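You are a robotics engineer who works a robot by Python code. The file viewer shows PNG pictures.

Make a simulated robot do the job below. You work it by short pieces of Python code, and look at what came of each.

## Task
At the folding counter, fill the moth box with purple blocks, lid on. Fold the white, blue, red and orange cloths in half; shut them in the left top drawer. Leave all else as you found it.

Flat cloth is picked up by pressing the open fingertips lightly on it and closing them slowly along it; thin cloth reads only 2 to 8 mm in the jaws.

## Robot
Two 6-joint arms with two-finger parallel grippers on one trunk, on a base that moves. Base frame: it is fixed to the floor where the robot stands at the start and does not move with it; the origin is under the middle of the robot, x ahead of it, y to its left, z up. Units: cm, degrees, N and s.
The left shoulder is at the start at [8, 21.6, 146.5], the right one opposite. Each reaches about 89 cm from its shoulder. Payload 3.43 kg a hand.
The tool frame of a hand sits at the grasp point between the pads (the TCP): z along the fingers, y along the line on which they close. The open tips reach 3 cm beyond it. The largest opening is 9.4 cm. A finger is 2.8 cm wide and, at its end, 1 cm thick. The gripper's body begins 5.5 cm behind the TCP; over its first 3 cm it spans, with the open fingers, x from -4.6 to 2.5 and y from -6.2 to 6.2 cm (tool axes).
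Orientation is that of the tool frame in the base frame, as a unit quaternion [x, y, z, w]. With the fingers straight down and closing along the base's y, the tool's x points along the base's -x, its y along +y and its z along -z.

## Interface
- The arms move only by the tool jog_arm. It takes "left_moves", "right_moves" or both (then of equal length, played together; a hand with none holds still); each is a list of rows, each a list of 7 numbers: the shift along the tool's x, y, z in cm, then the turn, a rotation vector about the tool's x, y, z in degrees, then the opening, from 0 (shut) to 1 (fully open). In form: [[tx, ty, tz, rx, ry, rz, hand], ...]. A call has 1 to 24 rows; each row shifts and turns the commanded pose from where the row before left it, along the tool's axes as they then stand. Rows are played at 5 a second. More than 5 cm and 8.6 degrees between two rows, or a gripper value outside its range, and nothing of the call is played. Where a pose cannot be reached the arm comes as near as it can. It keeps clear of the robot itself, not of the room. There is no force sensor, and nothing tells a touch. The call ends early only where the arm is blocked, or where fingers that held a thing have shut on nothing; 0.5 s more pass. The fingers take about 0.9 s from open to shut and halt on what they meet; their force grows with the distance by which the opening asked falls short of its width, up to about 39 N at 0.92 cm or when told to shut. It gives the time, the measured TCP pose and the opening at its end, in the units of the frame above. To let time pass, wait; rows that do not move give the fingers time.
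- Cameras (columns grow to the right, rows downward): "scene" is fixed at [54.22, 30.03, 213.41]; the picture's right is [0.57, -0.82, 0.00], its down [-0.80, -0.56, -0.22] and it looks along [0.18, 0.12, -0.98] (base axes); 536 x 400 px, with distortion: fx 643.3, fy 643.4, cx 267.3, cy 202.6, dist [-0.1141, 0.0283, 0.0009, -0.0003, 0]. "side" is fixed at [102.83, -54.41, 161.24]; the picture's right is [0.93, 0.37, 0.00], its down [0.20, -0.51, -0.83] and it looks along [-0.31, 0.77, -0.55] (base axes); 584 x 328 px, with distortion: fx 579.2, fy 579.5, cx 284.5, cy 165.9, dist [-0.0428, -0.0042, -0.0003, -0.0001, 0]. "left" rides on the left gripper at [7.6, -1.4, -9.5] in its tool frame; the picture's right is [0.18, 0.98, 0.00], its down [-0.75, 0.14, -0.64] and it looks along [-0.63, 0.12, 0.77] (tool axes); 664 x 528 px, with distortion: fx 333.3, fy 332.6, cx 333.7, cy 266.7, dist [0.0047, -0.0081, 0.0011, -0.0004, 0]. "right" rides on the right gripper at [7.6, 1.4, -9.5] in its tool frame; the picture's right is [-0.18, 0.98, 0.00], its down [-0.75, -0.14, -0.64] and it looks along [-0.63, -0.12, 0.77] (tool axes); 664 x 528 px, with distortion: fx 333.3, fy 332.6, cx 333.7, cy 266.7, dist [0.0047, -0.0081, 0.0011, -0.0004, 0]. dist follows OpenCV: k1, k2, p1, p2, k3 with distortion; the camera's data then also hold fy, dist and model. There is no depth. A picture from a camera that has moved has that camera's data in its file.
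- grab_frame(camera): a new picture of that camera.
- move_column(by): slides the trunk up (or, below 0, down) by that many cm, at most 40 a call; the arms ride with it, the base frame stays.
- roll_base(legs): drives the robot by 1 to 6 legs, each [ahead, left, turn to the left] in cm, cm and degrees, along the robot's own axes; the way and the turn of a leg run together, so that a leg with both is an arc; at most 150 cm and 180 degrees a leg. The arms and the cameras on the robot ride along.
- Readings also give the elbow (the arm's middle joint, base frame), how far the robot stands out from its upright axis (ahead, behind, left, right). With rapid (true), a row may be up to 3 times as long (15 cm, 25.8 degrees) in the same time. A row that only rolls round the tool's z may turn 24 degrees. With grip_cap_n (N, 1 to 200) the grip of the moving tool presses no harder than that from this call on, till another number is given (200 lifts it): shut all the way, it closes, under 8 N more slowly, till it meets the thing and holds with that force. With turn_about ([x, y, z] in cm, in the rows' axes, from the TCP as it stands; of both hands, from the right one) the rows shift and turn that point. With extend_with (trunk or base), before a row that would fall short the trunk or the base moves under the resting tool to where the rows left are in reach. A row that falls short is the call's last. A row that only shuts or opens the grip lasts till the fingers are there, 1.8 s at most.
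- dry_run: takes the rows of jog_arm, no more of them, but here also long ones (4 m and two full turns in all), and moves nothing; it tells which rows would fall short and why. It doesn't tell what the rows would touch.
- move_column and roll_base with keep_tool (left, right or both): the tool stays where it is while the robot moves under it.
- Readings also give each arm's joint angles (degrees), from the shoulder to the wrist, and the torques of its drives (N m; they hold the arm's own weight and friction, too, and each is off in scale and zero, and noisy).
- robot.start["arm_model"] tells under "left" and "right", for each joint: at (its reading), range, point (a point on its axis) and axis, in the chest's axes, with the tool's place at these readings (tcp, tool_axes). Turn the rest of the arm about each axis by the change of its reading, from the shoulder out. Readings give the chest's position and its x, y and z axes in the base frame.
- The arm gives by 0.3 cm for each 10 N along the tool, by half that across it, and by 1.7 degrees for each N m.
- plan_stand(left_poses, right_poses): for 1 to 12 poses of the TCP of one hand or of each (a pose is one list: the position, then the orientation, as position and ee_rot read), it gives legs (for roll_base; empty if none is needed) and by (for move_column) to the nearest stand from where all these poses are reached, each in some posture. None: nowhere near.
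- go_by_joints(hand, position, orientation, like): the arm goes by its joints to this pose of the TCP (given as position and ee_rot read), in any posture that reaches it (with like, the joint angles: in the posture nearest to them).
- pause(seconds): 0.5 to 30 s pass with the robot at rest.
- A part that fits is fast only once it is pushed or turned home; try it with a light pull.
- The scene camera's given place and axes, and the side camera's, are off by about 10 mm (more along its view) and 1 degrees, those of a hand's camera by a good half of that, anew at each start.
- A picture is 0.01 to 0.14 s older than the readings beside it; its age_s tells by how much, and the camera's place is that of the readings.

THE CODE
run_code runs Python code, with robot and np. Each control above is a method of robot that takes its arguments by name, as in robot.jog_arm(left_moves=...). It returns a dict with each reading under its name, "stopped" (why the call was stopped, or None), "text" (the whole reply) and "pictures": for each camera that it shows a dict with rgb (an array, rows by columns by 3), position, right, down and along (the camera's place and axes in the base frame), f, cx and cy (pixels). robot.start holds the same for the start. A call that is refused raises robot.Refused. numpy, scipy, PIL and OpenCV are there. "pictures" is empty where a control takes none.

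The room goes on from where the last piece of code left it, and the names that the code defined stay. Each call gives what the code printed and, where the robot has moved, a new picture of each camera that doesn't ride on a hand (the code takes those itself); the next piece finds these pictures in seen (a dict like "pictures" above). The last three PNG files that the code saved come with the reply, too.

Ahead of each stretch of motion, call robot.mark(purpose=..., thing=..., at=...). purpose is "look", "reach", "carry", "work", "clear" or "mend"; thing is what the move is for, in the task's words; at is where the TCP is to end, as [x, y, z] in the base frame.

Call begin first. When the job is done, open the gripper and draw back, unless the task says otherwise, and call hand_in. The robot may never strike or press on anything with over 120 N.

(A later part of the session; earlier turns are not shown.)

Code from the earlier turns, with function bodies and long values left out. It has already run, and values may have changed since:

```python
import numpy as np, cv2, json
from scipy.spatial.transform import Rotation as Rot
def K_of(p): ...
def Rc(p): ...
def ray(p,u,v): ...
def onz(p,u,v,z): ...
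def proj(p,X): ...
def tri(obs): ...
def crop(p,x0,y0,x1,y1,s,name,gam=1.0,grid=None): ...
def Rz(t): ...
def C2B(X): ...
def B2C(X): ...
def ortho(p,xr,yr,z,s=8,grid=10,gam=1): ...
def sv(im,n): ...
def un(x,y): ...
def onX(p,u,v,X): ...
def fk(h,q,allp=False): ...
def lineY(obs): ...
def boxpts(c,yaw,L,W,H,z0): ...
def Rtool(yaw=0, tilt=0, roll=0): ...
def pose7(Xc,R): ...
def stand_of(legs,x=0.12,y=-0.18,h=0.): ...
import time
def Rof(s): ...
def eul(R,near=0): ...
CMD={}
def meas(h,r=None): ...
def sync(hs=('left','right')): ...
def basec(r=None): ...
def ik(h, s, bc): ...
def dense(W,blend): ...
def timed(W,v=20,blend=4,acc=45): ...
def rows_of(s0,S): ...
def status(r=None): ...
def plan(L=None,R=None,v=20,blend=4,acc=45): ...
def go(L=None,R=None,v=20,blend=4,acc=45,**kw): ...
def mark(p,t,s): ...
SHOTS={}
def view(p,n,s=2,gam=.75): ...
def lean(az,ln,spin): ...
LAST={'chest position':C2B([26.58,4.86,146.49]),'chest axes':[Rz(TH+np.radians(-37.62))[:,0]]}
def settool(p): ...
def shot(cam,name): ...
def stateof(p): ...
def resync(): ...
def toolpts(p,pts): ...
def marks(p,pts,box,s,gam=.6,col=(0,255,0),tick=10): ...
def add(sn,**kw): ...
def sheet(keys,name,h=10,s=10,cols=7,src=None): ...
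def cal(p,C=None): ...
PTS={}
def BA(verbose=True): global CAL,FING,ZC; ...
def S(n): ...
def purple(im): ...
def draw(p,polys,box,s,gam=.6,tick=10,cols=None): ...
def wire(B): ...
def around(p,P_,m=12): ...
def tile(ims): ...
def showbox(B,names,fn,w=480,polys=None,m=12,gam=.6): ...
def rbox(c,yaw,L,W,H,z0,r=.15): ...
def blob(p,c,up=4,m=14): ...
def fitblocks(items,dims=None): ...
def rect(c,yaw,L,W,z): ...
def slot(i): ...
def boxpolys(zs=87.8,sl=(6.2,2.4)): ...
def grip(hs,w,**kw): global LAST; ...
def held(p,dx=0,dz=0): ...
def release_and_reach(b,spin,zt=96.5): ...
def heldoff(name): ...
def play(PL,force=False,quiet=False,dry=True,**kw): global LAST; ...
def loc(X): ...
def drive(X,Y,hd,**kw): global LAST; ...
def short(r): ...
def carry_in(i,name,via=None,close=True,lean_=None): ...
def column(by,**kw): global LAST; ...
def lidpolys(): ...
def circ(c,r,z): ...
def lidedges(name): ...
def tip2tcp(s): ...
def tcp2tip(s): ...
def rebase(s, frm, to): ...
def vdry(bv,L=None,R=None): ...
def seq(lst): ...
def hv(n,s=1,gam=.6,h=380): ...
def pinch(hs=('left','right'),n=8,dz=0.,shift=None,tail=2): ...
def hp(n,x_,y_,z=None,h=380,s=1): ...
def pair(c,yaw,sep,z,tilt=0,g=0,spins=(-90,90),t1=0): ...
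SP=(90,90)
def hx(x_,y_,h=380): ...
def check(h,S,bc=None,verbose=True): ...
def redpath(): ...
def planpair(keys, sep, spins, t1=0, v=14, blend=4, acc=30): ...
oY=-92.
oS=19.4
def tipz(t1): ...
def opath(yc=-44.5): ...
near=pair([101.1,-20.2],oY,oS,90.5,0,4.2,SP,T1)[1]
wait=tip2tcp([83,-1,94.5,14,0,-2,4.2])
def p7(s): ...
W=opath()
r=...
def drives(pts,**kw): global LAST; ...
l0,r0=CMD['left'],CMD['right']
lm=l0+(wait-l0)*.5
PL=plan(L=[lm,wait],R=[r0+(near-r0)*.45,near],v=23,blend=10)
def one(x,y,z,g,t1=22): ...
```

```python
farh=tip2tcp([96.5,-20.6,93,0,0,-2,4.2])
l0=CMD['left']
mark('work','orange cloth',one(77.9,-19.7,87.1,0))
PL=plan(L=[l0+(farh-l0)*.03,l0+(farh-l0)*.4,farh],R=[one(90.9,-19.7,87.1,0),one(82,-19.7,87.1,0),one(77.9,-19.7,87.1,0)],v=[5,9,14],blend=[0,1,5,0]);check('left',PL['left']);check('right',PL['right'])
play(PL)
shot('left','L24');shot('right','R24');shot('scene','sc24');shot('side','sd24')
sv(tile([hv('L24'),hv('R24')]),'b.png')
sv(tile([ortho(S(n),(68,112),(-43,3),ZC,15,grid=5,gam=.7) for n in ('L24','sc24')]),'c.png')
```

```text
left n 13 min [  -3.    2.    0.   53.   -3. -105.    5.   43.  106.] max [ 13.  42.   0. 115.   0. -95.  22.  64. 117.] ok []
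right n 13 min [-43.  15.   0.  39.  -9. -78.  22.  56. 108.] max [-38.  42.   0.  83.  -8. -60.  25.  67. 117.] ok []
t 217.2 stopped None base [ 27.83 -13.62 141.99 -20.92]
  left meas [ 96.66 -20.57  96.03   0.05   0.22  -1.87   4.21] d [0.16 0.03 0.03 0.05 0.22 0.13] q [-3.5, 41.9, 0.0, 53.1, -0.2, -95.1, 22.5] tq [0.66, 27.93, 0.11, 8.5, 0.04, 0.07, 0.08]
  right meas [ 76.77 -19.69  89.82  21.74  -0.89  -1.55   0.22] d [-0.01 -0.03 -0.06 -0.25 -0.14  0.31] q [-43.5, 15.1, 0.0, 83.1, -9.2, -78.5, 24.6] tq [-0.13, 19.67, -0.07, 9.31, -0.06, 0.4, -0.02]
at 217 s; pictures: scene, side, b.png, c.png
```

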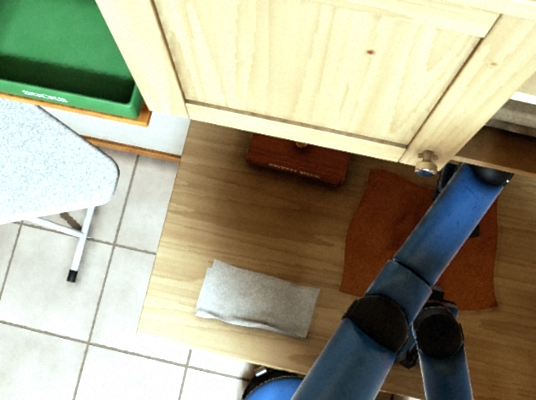

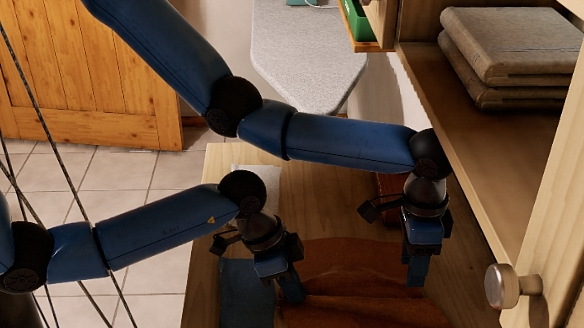

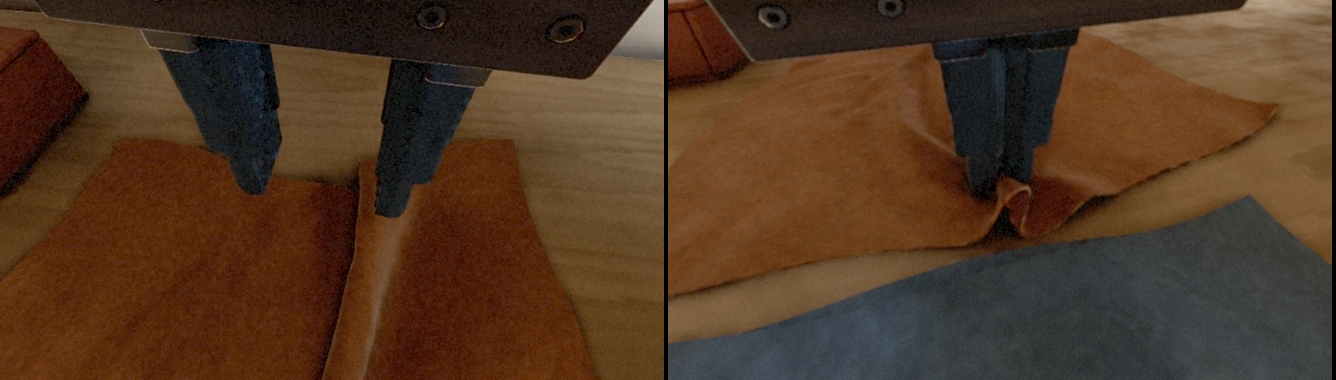

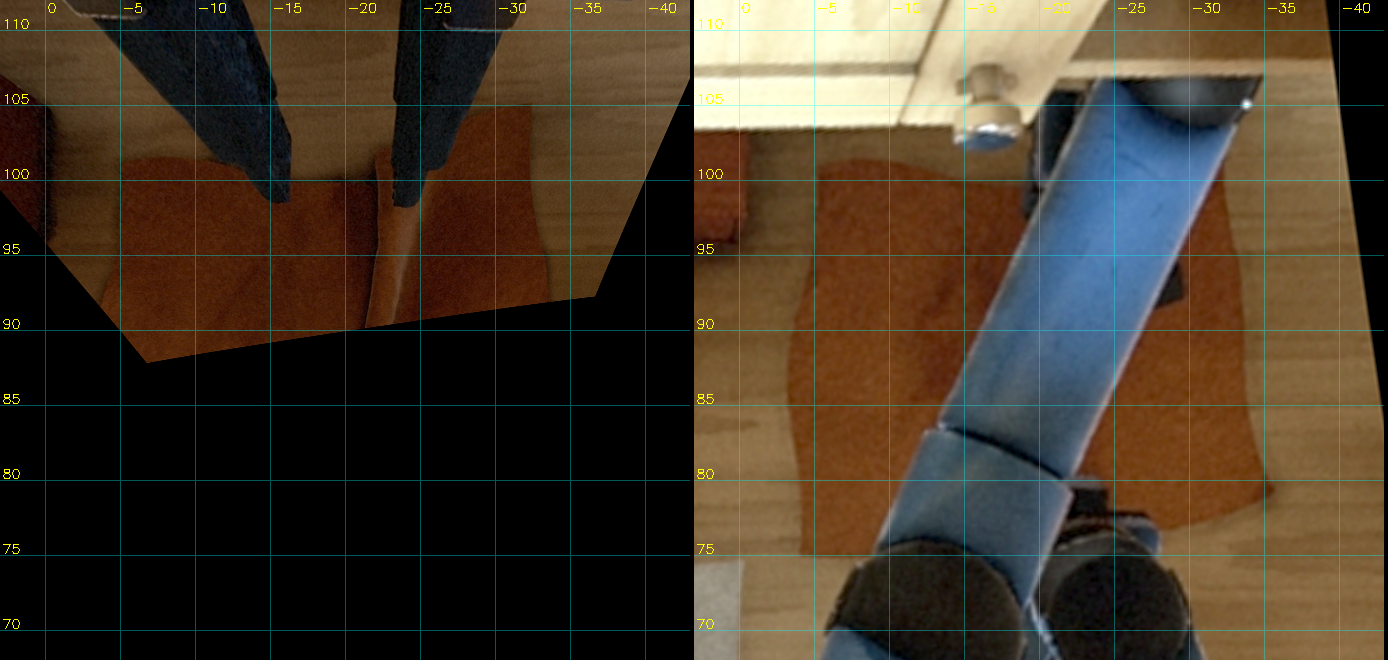

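```python
def zoom(n,x0,y0,x1,y1,s,gam=.5,h=380,blur=0):
    im=SHOTS[n]['rgb'][:h][::-1,::-1][y0:y1,x0:x1].copy()
    if blur: im=cv2.GaussianBlur(im,(0,0),blur)
    im=im.astype(float);im=(np.clip(im/np.percentile(im,99.7),0,1)**gam*255).astype(np.uint8)
    return marks({'rgb':np.pad(im,((y0,0),(x0,0),(0,0)))},[],(x0,y0,x1,y1),s,1,tick=20)
sv(zoom('L24',240,110,560,380,4,.9,blur=.8),'a.png')
p=dict(SHOTS['sd24']);p['rgb']=np.clip(p['rgb'].astype(float)*2.6,0,255).astype(np.uint8)
sv(marks(p,[],(270,225,480,328),7,.9),'b.png')
sv(zoom('R24',120,20,640,300,3,.9),'c.png')
```

```text
at 217 s; pictures: a.png, b.png, c.png
```

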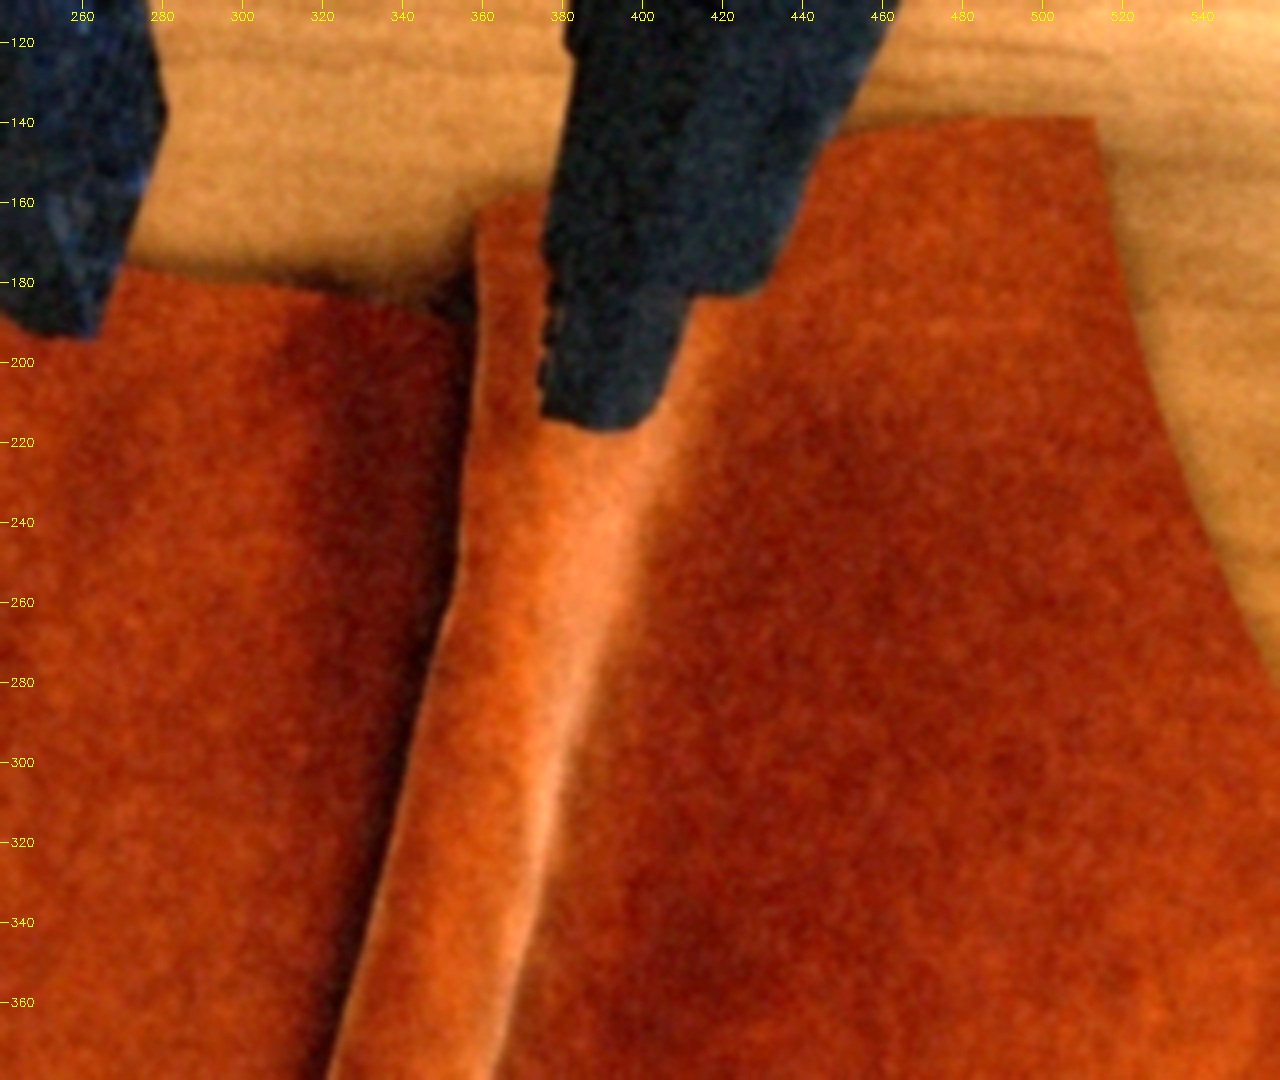

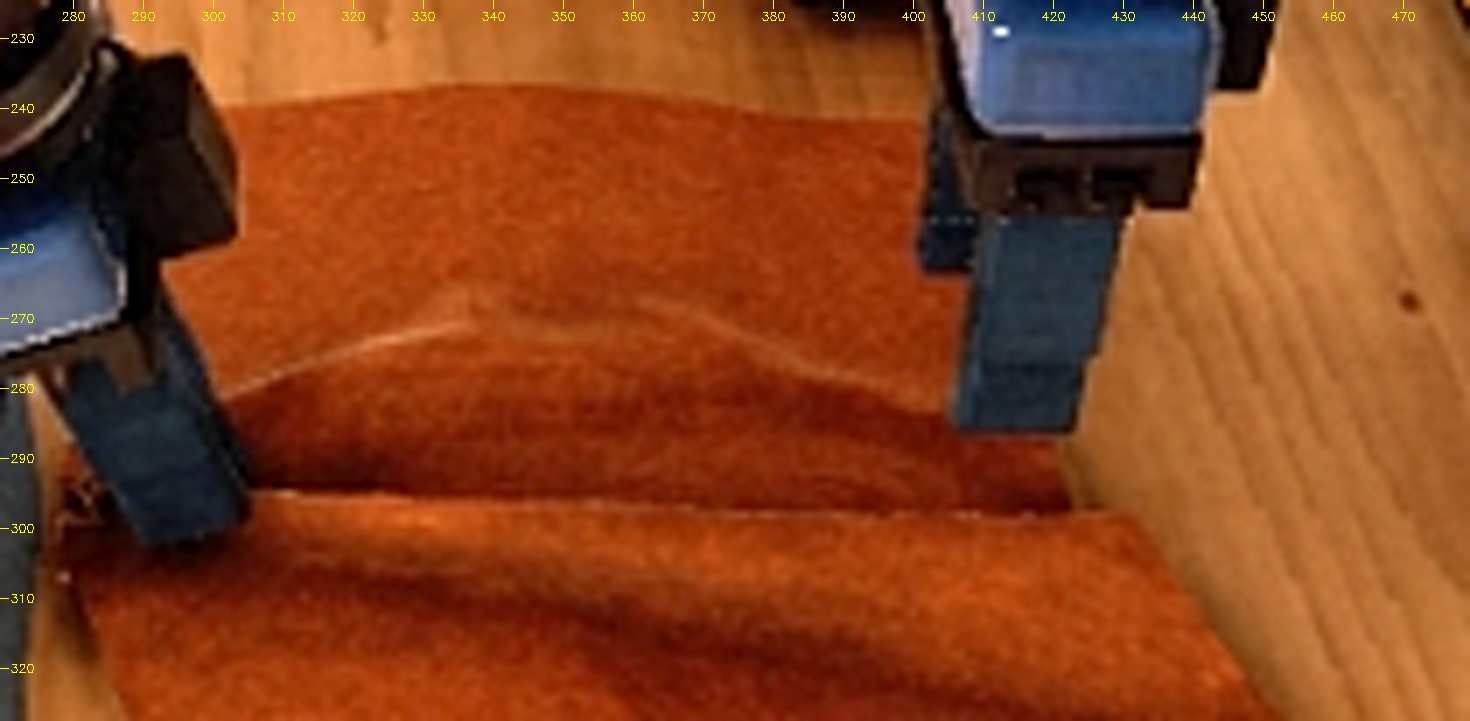

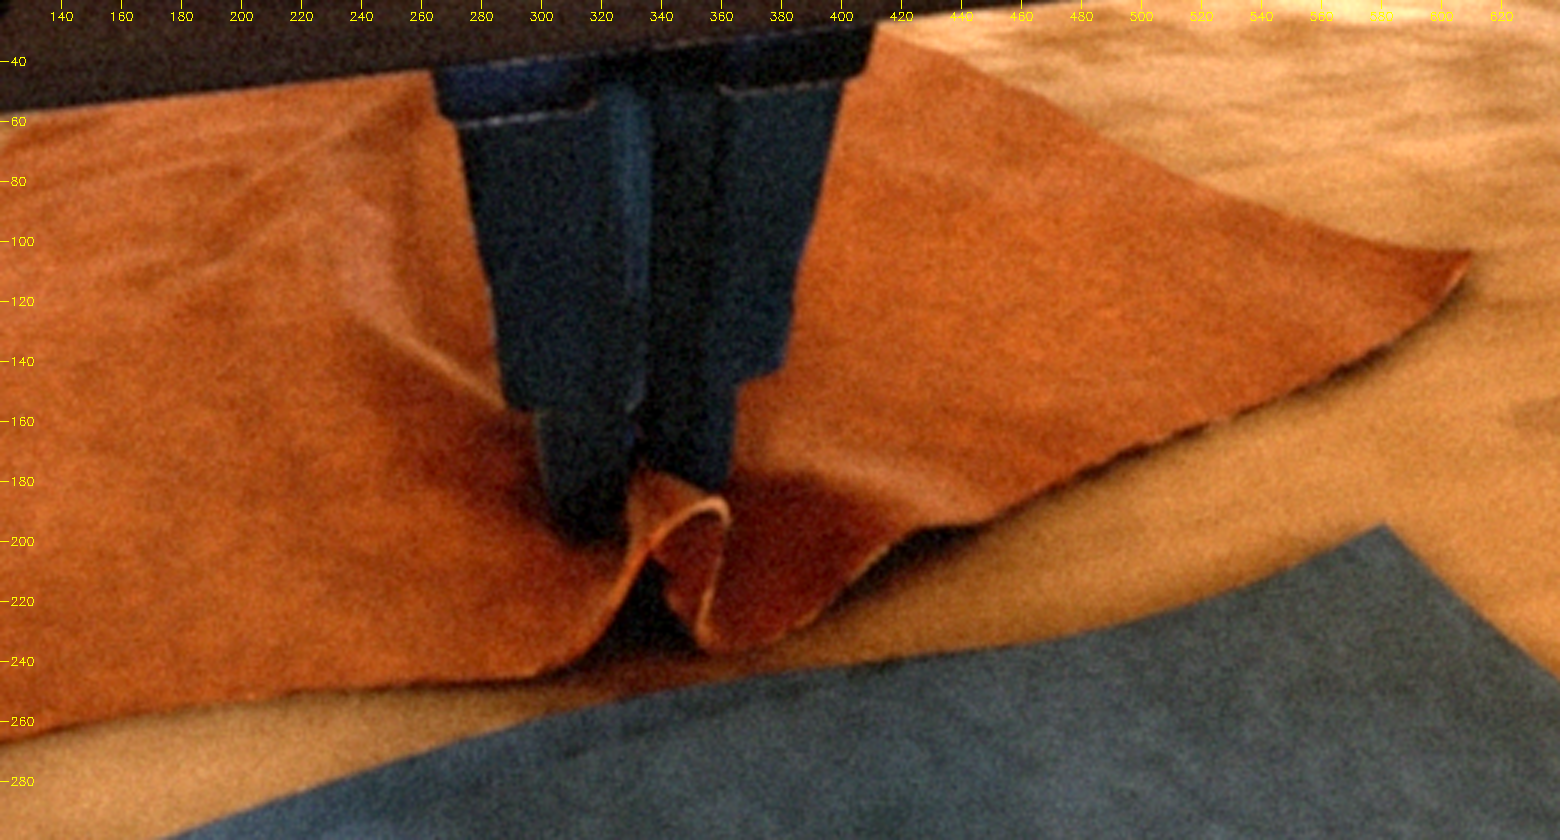

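```python
X,e=tri([(S('L24'),*hx(358,162)),(S('sd24'),431,298)]);print('crest',B2C(X),e)
for q in ((111,155),(119,139),(170,141),(215,152),(272,177),(315,183),(352,191),(450,143),(513,139),(530,215),(50,245),(590,360)): print(q,hp('L24',*q))
for q in ((355,250),(340,310),(323,375)): print('crest line',hp('L24',*q,z=87))
print('oBL0',hp('R22',800-668,81),B2C(PTS['oFL']),B2C(PTS['oFR']))
sv(ortho(S('L24'),(88,108),(-36,0),ZC,36,grid=2,gam=.6),'a.png')
```

```text
crest [100.3  -21.91  88.23] [0.0, 0.0]
(111, 155) [99.83 -5.22 85.95]
(119, 139) [101.15  -5.03  85.95]
(170, 141) [101.51  -8.69  85.95]
(215, 152) [101.09 -12.16  85.95]
(272, 177) [ 99.78 -16.52  85.95]
(315, 183) [ 99.76 -19.35  85.95]
(352, 191) [ 99.54 -21.74  85.95]
(450, 143) [104.14 -28.1   85.95]
(513, 139) [105.11 -32.48  85.95]
(530, 215) [ 99.51 -32.38  85.95]
(50, 245) [93.72 -5.12 85.95]
(590, 360) [ 92.59 -33.56  85.95]
crest line [ 95.66 -22.26  87.  ]
crest line [ 92.8  -21.82  87.  ]
crest line [ 90.27 -21.41  87.  ]
oBL0 [116.86  -2.92  85.95] [89.73 -1.76 85.97] [ 90.51 -37.74  85.97]
at 217 s; pictures: a.png
```

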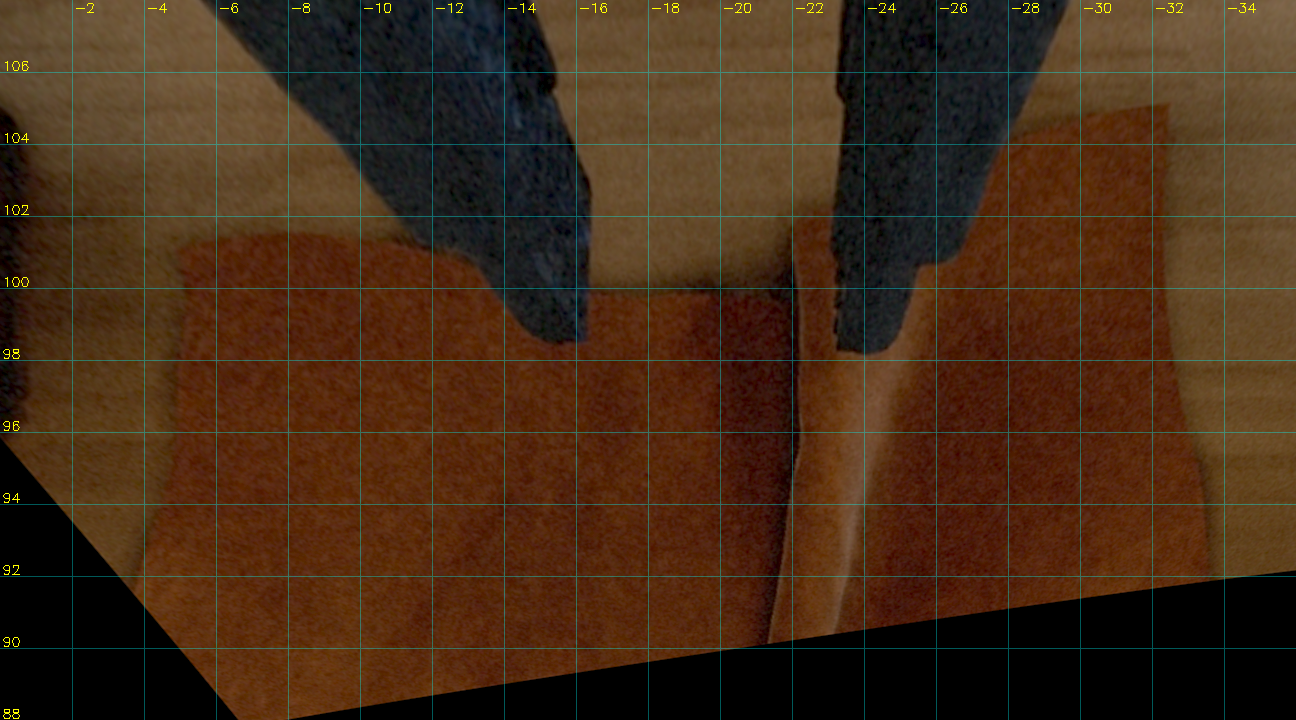

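```python
f=lambda x,y,z,sp=0: tip2tcp([x,y,z,0,0,sp,4.2])
mark('work','orange cloth',f(96.2,-12.8,86))
go(L=[f(96.8,-17.3,89.5),f(96.8,-17.3,85.95),f(96.3,-12.6,85.95),f(96.3,-13.3,89.5)],v=[12,6,5,10],blend=[0,1.5,.1,.1,0])
shot('left','L25');shot('right','R25');shot('scene','sc25');shot('side','sd25')
sv(tile([hv('L25'),hv('R25')]),'b.png')
sv(ortho(S('L25'),(86,108),(-36,4),ZC,32,grid=2,gam=.6),'a.png')
p=dict(SHOTS['sd25']);p['rgb']=np.clip(p['rgb'].astype(float)*2.2,0,255).astype(np.uint8)
sv(marks(p,[],(270,205,480,328),6,.9),'c.png')
```

```text
t 220.3 stopped None base [ 27.85 -13.65 141.98 -20.92]
  left meas [ 96.5  -13.25  92.52  -0.07   0.25  -0.     4.21] d [ 0.2   0.05  0.02 -0.07  0.25 -0.  ] q [3.3, 35.8, 0.0, 57.7, -0.2, -93.7, 17.5] tq [0.48, 26.08, 0.15, 8.9, -0.03, -0.15, 0.03]
  right meas [ 76.79 -19.71  89.82  21.74  -0.89  -1.55   0.22] d [ 0.01 -0.05 -0.06 -0.25 -0.14  0.31] q [-43.5, 15.2, 0.0, 83.1, -9.2, -78.4, 24.6] tq [-0.31, 19.13, -0.08, 8.85, -0.07, 0.31, 0.05]
at 220 s; pictures: scene, side, b.png, a.png, c.png
```

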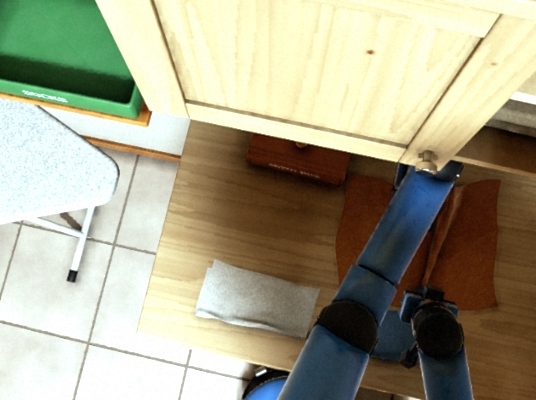

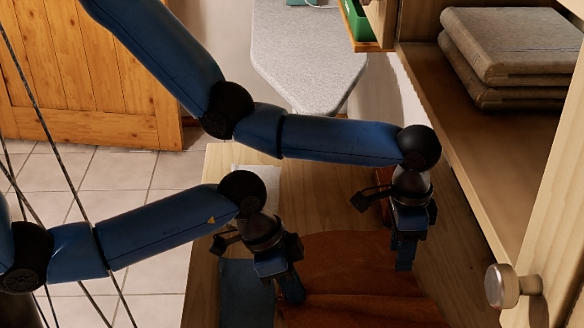

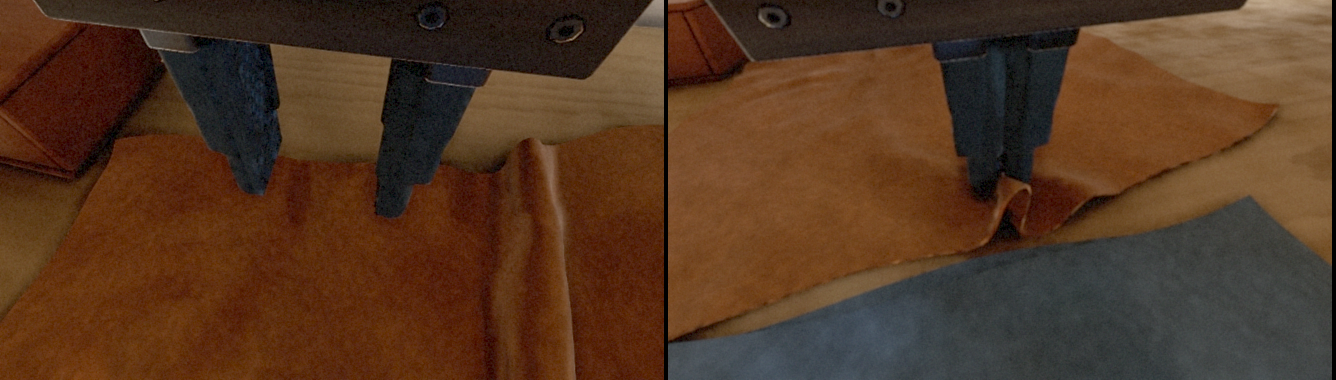

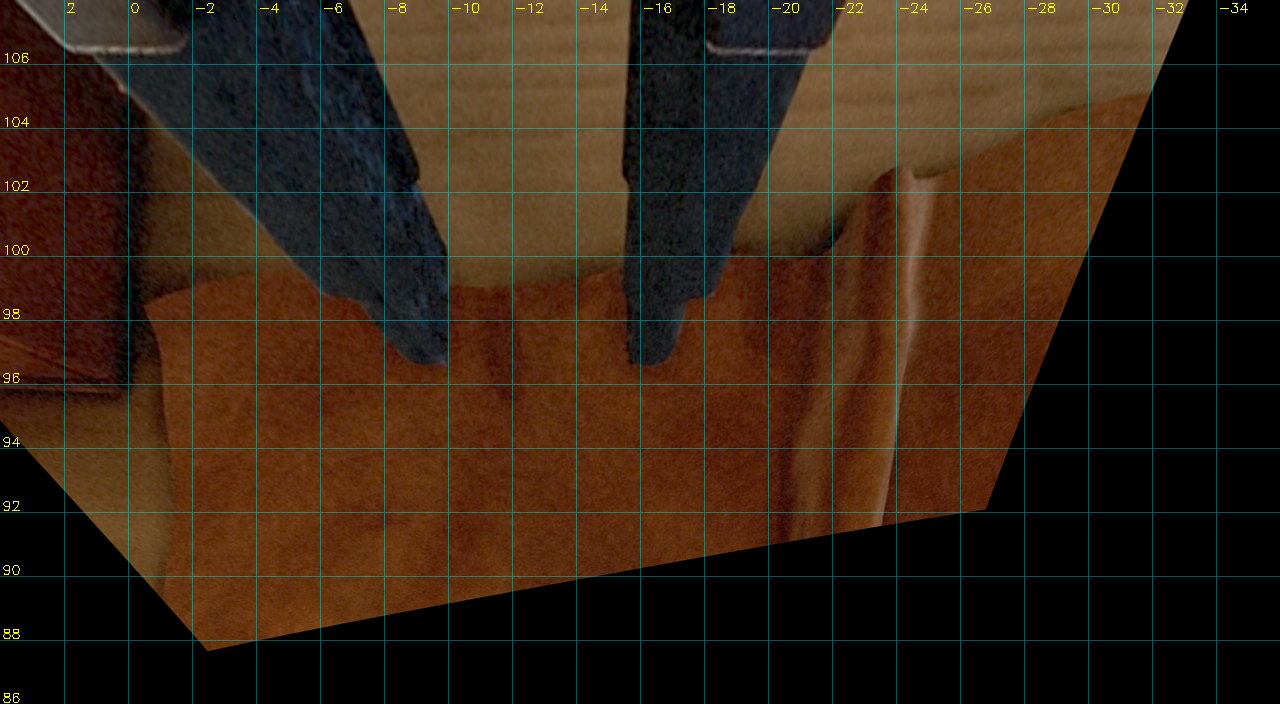

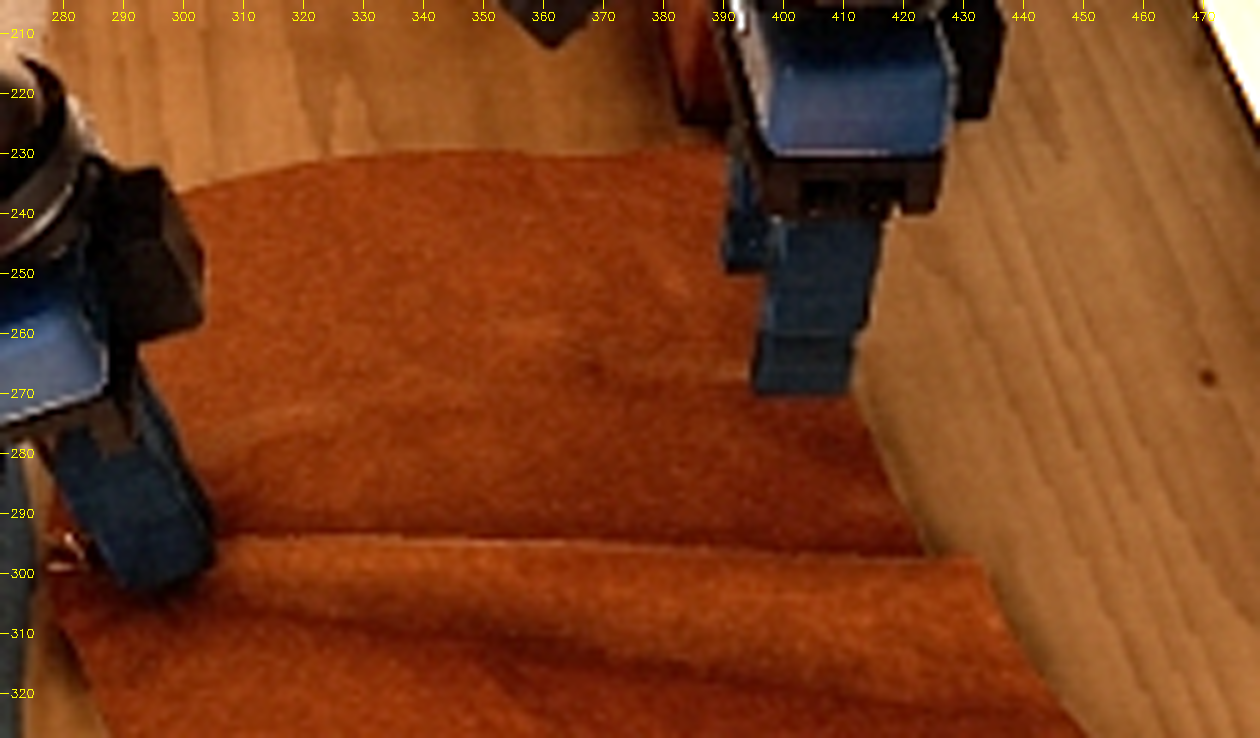

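```python
f=lambda x,y,z,g=3.5,sp=2: tip2tcp([x,y,z,0,0,sp,g])
mark('reach','orange cloth',f(96.2,-18.85,86))
go(L=[f(96.2,-17.8,88.5),f(96.15,-18.85,86.8),f(96.15,-18.85,85.88)],v=[10,6,3],blend=[0,1,.4,0])
print(tcp2tip(meas('left')))
shot('left','L26a')
mark('work','orange cloth',CMD['left'])
pinch(('left',),n=3,tail=0)
shot('left','L26');shot('right','R26');shot('scene','sc26');shot('side','sd26')
sv(tile([hv('L26a'),hv('L26')]),'b.png')
sv(tile([ortho(S(n),(68,112),(-43,3),ZC,15,grid=5,gam=.7) for n in ('L26','sc26')]),'c.png')
```

```text
t 222.3 stopped None base [ 27.76 -13.67 141.99 -20.92]
  left meas [ 96.36 -18.87  89.08   0.23  -0.04   1.89   3.53] d [ 0.21 -0.02  0.2   0.23 -0.04 -0.11] q [-1.9, 41.7, 0.0, 40.8, 0.1, -82.3, 24.7] tq [0.84, 24.67, -0.21, 6.74, -0.25, 0.42, 0.12]
  right meas [ 76.74 -19.74  89.84  21.74  -0.91  -1.66   0.22] d [-0.04 -0.07 -0.04 -0.25 -0.16  0.2 ] q [-43.5, 15.2, 0.0, 83.1, -9.2, -78.4, 24.6] tq [-0.3, 18.88, 0.34, 9.27, -0.12, 0.42, -0.04]
[ 96.37 -18.87  86.08   0.23  -0.04   1.89   3.53]
t 223.7 stopped None base [ 27.79 -13.66 141.98 -20.92]
  left meas [ 96.35 -18.87  89.09   0.25   0.07   1.89   0.61] d [ 0.2  -0.02  0.21  0.25  0.07 -0.11] q [-2.0, 41.7, 0.0, 40.8, -0.1, -82.4, 24.8] tq [0.63, 23.72, -0.25, 6.67, -0.01, 0.05, 0.08]
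  right meas [ 76.76 -19.72  89.84  21.74  -0.91  -1.66   0.22] d [-0.02 -0.06 -0.04 -0.25 -0.16  0.2 ] q [-43.5, 15.2, 0.0, 83.1, -9.2, -78.4, 24.6] tq [0.4, 19.28, 0.64, 9.62, -0.15, 0.33, 0.02]
at 224 s; pictures: scene, side, b.png, c.png
```

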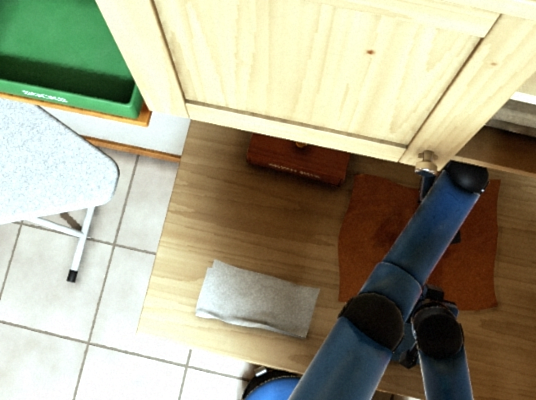

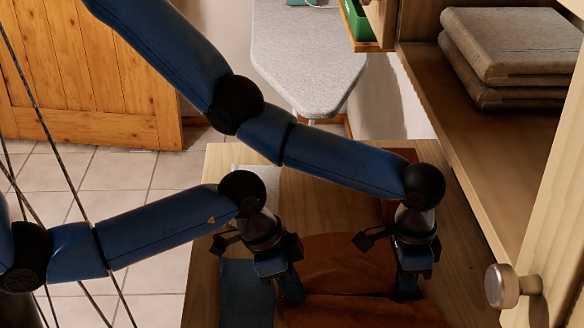

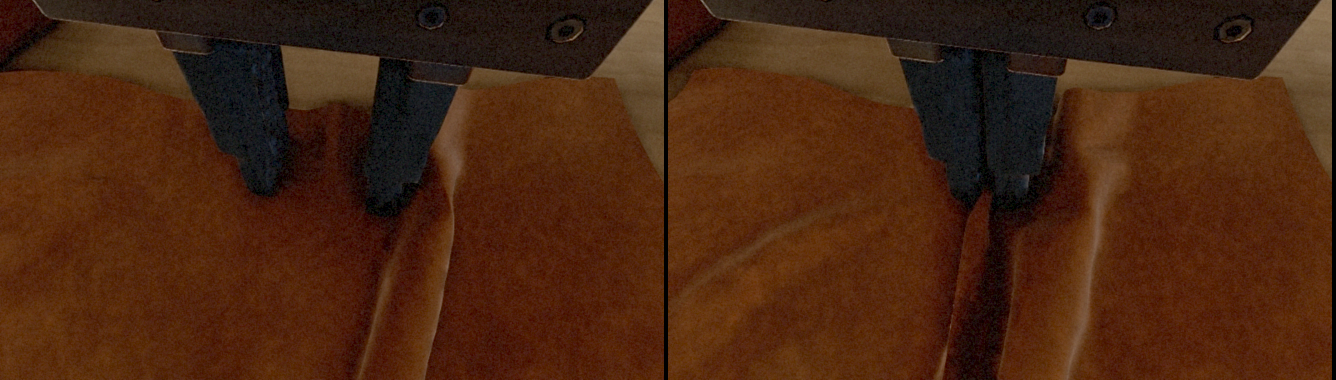

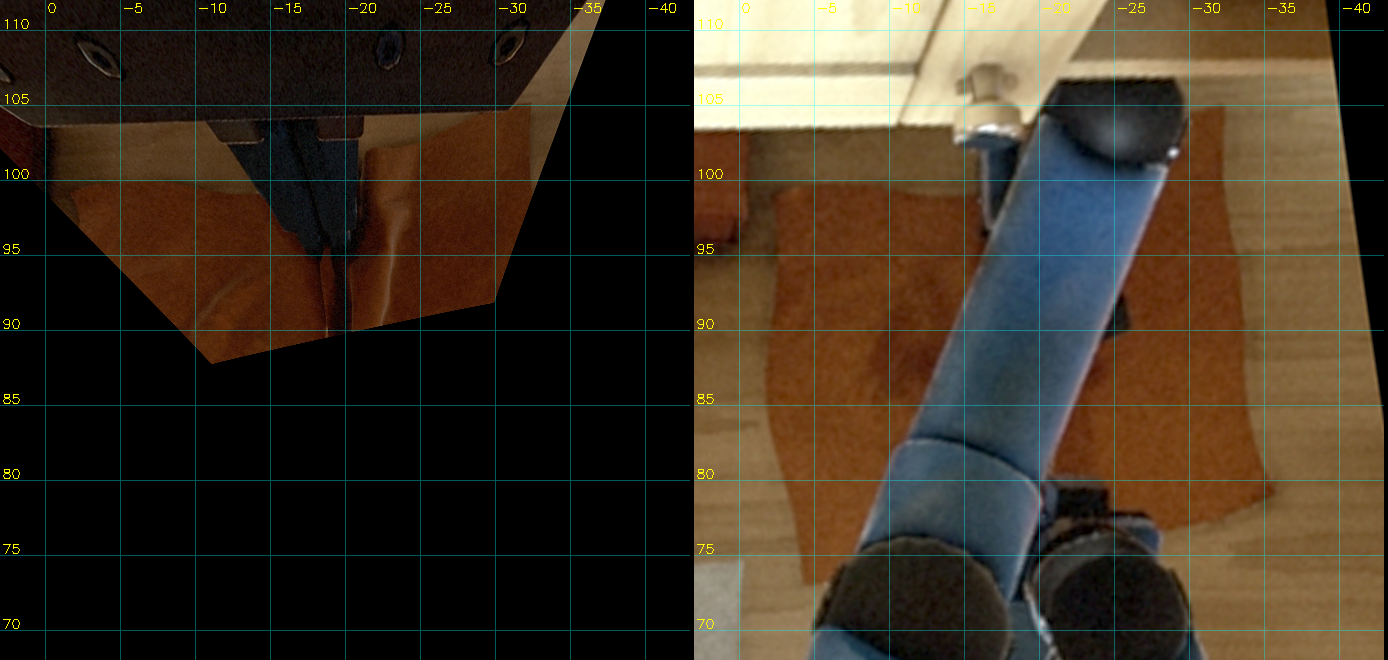

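```python
def blendres(PL,k0,sep,spins,t1,keep=0.,n=None):
    P0_=pair(k0[:2],k0[3],sep,k0[2],k0[4],k0[5],spins,t1)
    for h,p0 in zip(('left','right'),P0_):
        r=CMD[h]-p0;N=len(PL[h]);m=n or N;w=np.clip(1-np.arange(1,N+1)/m,0,1);PL[h]=PL[h]+np.outer(w,r)
    return PL
oS=18.3;TO=(0,14)
K=[[87.03,-19.27,86.2,-87.3,0,0],[87.3,-19.8,93.5,-85,3,0],[85,-28,98.8,-60,18,0],[83.5,-37.5,102.7,-32,27,0],[83.3,-44.5,103.3,-2,27,0]]
PL=blendres(planpair(K,oS,SP,TO,v=[11,19,19,19],blend=5),K[0],oS,SP,TO);check('left',PL['left']);check('right',PL['right'])
mark('work','orange cloth',PL['left'][-1])
play(PL)
shot('left','L27');shot('right','R27');shot('side','sd27')
sv(tile([hv('L27'),hv('R27')]),'b.png')
```

```text
left n 20 min [ -31.   22.    0.   43.  -21. -102.   25.   49.  110.] max [ -1.  41.   0. 100.  10. -84. 132.  66. 117.] ok []
right n 20 min [ -43.   11.    0.   84.  -13.  -98. -110.   44.  107.] max [  6.  28.   0. 114.  24. -80.  24.  56. 112.] ok []
t 228.8 stopped None base [ 27.86 -13.7  141.98 -20.92]
  left meas [ 82.5  -35.21 105.94  26.97  -0.68  88.09   0.25] d [ 0.24  0.1  -0.03 -0.01  0.23 -0.13] q [-31.1, 26.9, 0.0, 93.5, -21.0, -101.7, 132.2] tq [0.83, 22.16, 0.07, 9.0, -0.52, 0.58, 0.06]
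  right meas [ 81.73 -54.48 105.8   27.24  13.2   88.29   0.22] d [ 0.09 -0.16 -0.09 -0.19  0.12  0.12] q [5.7, 28.4, 0.0, 89.7, 24.1, -98.3, -110.3] tq [-0.01, 23.99, 0.31, 9.4, 0.32, 0.39, 0.02]
at 229 s; pictures: scene, side, b.png
```

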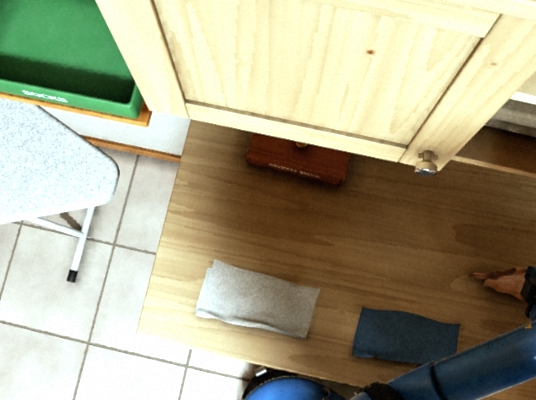

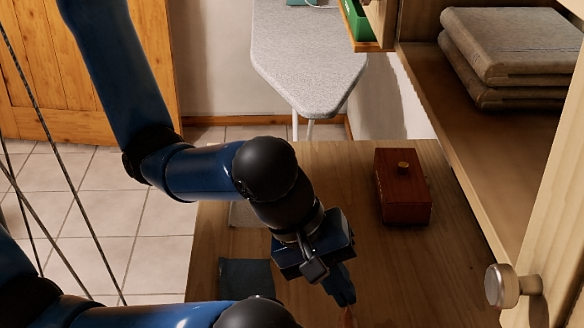

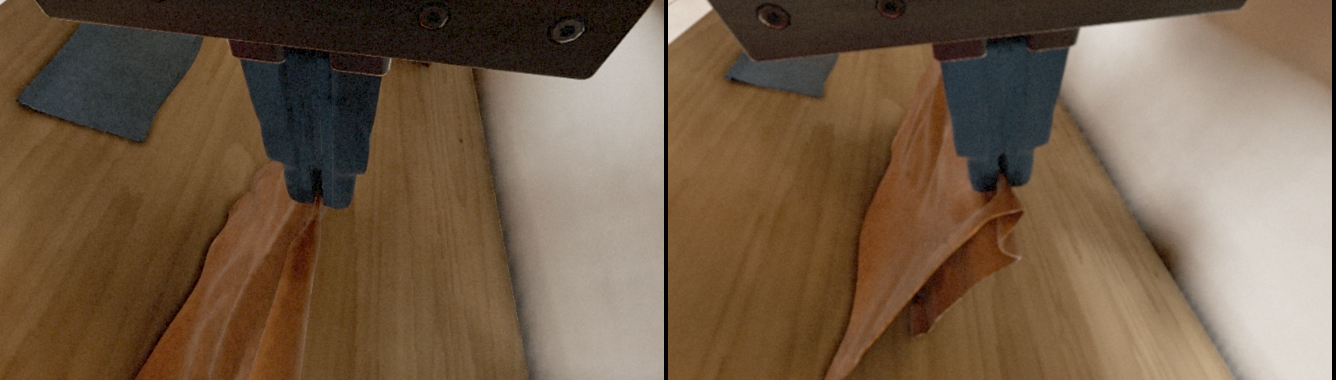

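```python
K=[K[-1],[79.5,-44.5,100.5,0,28,0],[69.5,-44.5,90.2,0,34,0],[65.4,-44.5,87.5,0,36,0]]
PL=planpair(K,oS,SP,TO,v=10,blend=3);check('left',PL['left']);check('right',PL['right'])
mark('work','orange cloth',PL['left'][-1])
play(PL)
shot('left','L28');shot('right','R28');shot('scene','sc28')
sv(tile([hv('L28'),hv('R28')]),'b.png')
sv(tile([ortho(S(n),(55,92),(-64,-24),ZC,12,grid=5,gam=.6) for n in ('L28','R28','sc28')]),'c.png')
```

```text
left n 15 min [ -57.    7.    0.   90.  -35. -102.  133.   51.  106.] max [-32.  26.   0.  97. -21. -88. 166.  53. 111.] ok []
right n 15 min [   6.   -4.    0.   91.   24.  -98. -138.   49.  106.] max [  22.   27.    0.  101.   35.  -81. -110.   53.  112.] ok []
t 232.4 stopped None base [ 27.84 -13.68 141.98 -20.92]
  left meas [ 63.83 -35.23  89.96  35.55   0.16  89.87   0.25] d [ 0.2   0.12  0.03 -0.45  0.16 -0.13] q [-56.2, 6.7, 0.0, 90.3, -34.6, -88.4, 165.3] tq [1.03, 15.08, -0.18, 9.56, -0.82, 0.17, 0.05]
  right meas [ 63.72 -54.51  89.83  35.78  13.81  90.02   0.22] d [ 0.03 -0.14 -0.02 -0.22 -0.19  0.02] q [22.0, -3.6, 0.0, 100.9, 34.7, -81.3, -137.8] tq [-0.61, 11.73, -0.31, 10.49, 0.36, 0.3, -0.04]
at 232 s; pictures: scene, side, b.png, c.png
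```

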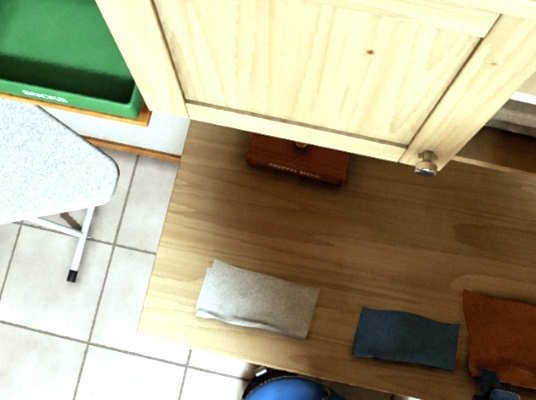

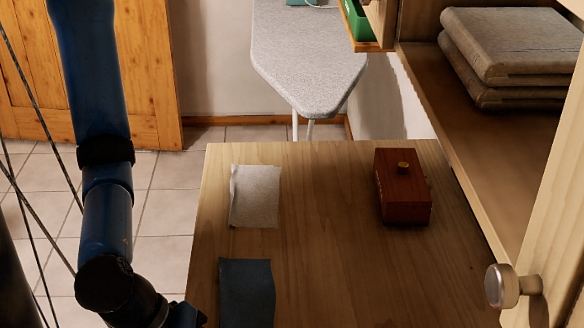

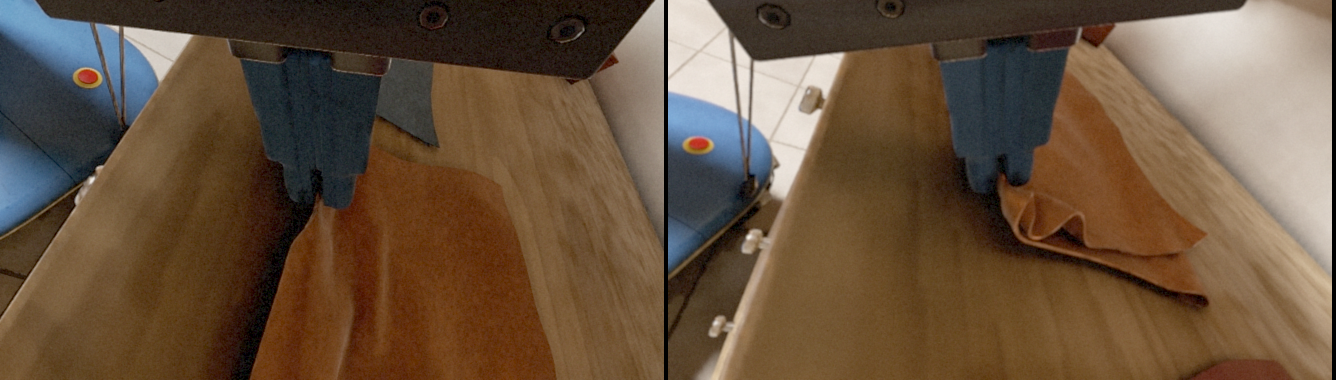

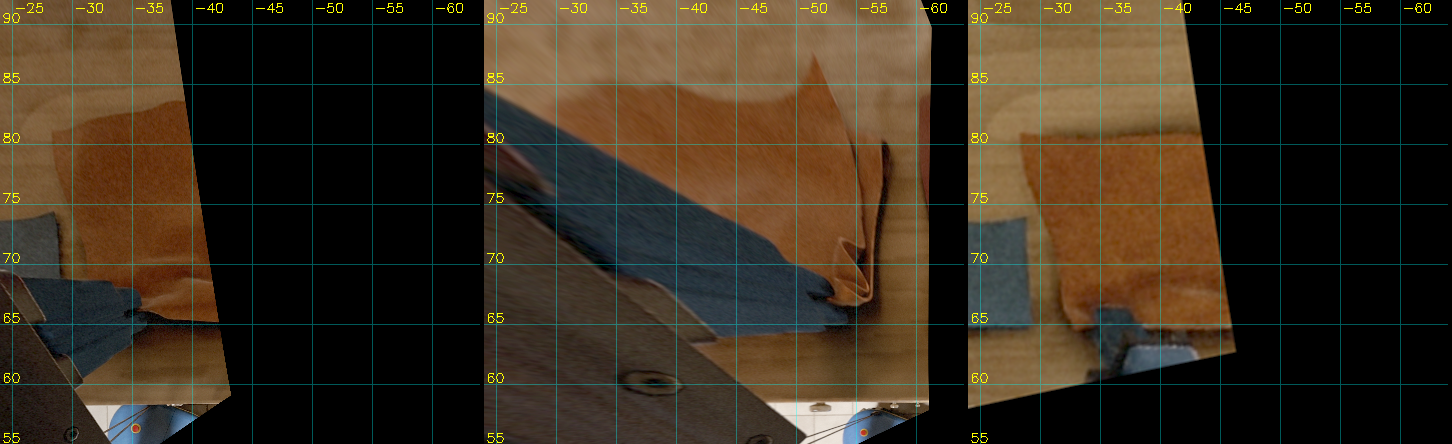

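```python
mark('clear','orange cloth',pair([66,-44.5],0,oS,95,20,0,SP)[0])
grip(('left','right'),1.6)
W=[pair([62.5,-44.5],0,oS,88.1,35,1.6,SP,TO),pair([63.2,-44.5],0,oS,91.5,28,2.5,SP,(0,10)),pair([67,-44.5],0,oS,95.5,20,4.2,SP)]
PL=plan(*seq(W),v=[7,12,15],blend=[0,1.5,1.5,0]);check('left',PL['left']);check('right',PL['right'])
play(PL)
shot('left','L29');shot('right','R29');shot('scene','sc29')
sv(tile([hv('L29'),hv('R29')]),'b.png')
sv(tile([ortho(S(n),(55,92),(-64,-24),ZC,12,grid=5,gam=.6) for n in ('L29','R29','sc29')]),'c.png')
```

```text
grip [1.66, 1.62] t 233.1 None
left n 8 min [ -59.    6.    0.   91.  -35. -106.  151.   49.  106.] max [-47.  13.   0. 102. -19. -89. 167.  53. 108.] ok []
right n 8 min [   7.   -6.    0.  102.   10. -100. -139.   43.  106.] max [  24.    3.    0.  114.   35.  -82. -115.   49.  106.] ok []
left hand would fall short: row 1, 2 (row 1: the arm would meet the robot's body; short by 0.4 cm and 0.0 degrees; another posture of the arm reaches the last pose; with extend_with the robot looks for a place from which the rows are in reach)
Traceback (most recent call last):
  File "code77", line 6, in <module>
    play(PL)
    ~~~~^^^^
  File "code26", line 29, in play
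    if short(d): print(d['text']);raise RuntimeError('dry run')
                                  ^^^^^^^^^^^^^^^^^^^^^^^^^^^^^
RuntimeError: dry run
at 233 s; pictures: scene, side
```

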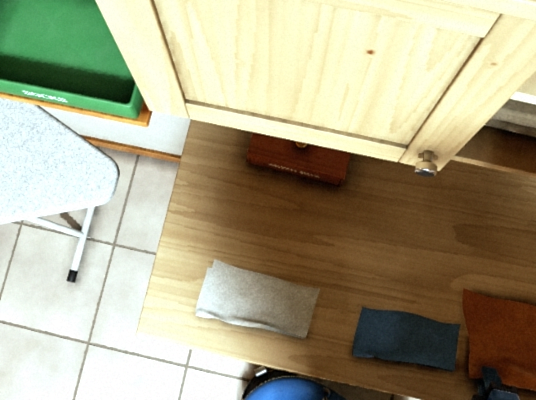

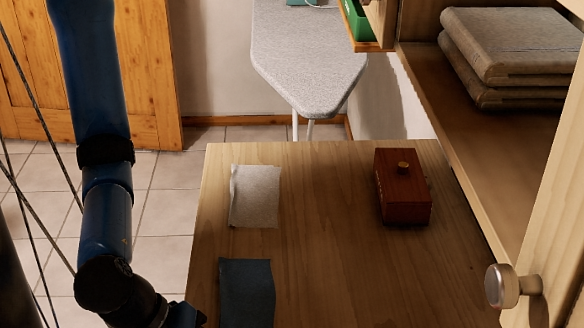

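```python
W=[pair([62.5,-44.5],0,oS,88.0,26,1.6,SP,TO),pair([63.2,-44.5],0,oS,91.5,23,2.5,SP,(0,10)),pair([67,-44.5],0,oS,95.5,22,4.2,SP)]
PL=plan(*seq(W),v=[8,12,15],blend=[0,1.5,1.5,0]);check('left',PL['left']);check('right',PL['right'])
play(PL)
shot('left','L29');shot('right','R29');shot('scene','sc29')
sv(tile([hv('L29'),hv('R29')]),'b.png')
sv(tile([ortho(S(n),(55,92),(-64,-24),ZC,12,grid=5,gam=.6) for n in ('L29','R29','sc29')]),'c.png')
```

```text
left n 8 min [ -57.    7.    0.   91.  -33. -105.  151.   49.  106.] max [-48.  12.   0. 102. -21. -89. 165.  53. 107.] ok []
right n 8 min [   8.   -4.    0.  102.   11.  -98. -137.   43.  106.] max [  22.    2.    0.  115.   34.  -83. -116.   49.  106.] ok []
t 235.8 stopped None base [ 27.82 -13.67 141.98 -20.92]
  left meas [ 66.13 -35.29  98.32  22.06  -0.28  89.88   4.18] d [ 0.25  0.06  0.04  0.06 -0.28 -0.12] q [-47.4, 12.4, 0.0, 102.4, -21.0, -105.0, 150.8] tq [0.8, 17.21, -0.11, 8.43, -0.47, 0.39, 0.11]
  right meas [ 65.85 -53.74  98.22  22.11   0.27  89.71   4.25] d [-0.02 -0.09 -0.06  0.11  0.27 -0.29] q [8.4, 2.2, 0.0, 115.1, 10.9, -97.8, -115.7] tq [-0.16, 12.1, 0.29, 9.13, 0.21, 0.38, -0.07]
at 236 s; pictures: scene, side, b.png, c.png
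```

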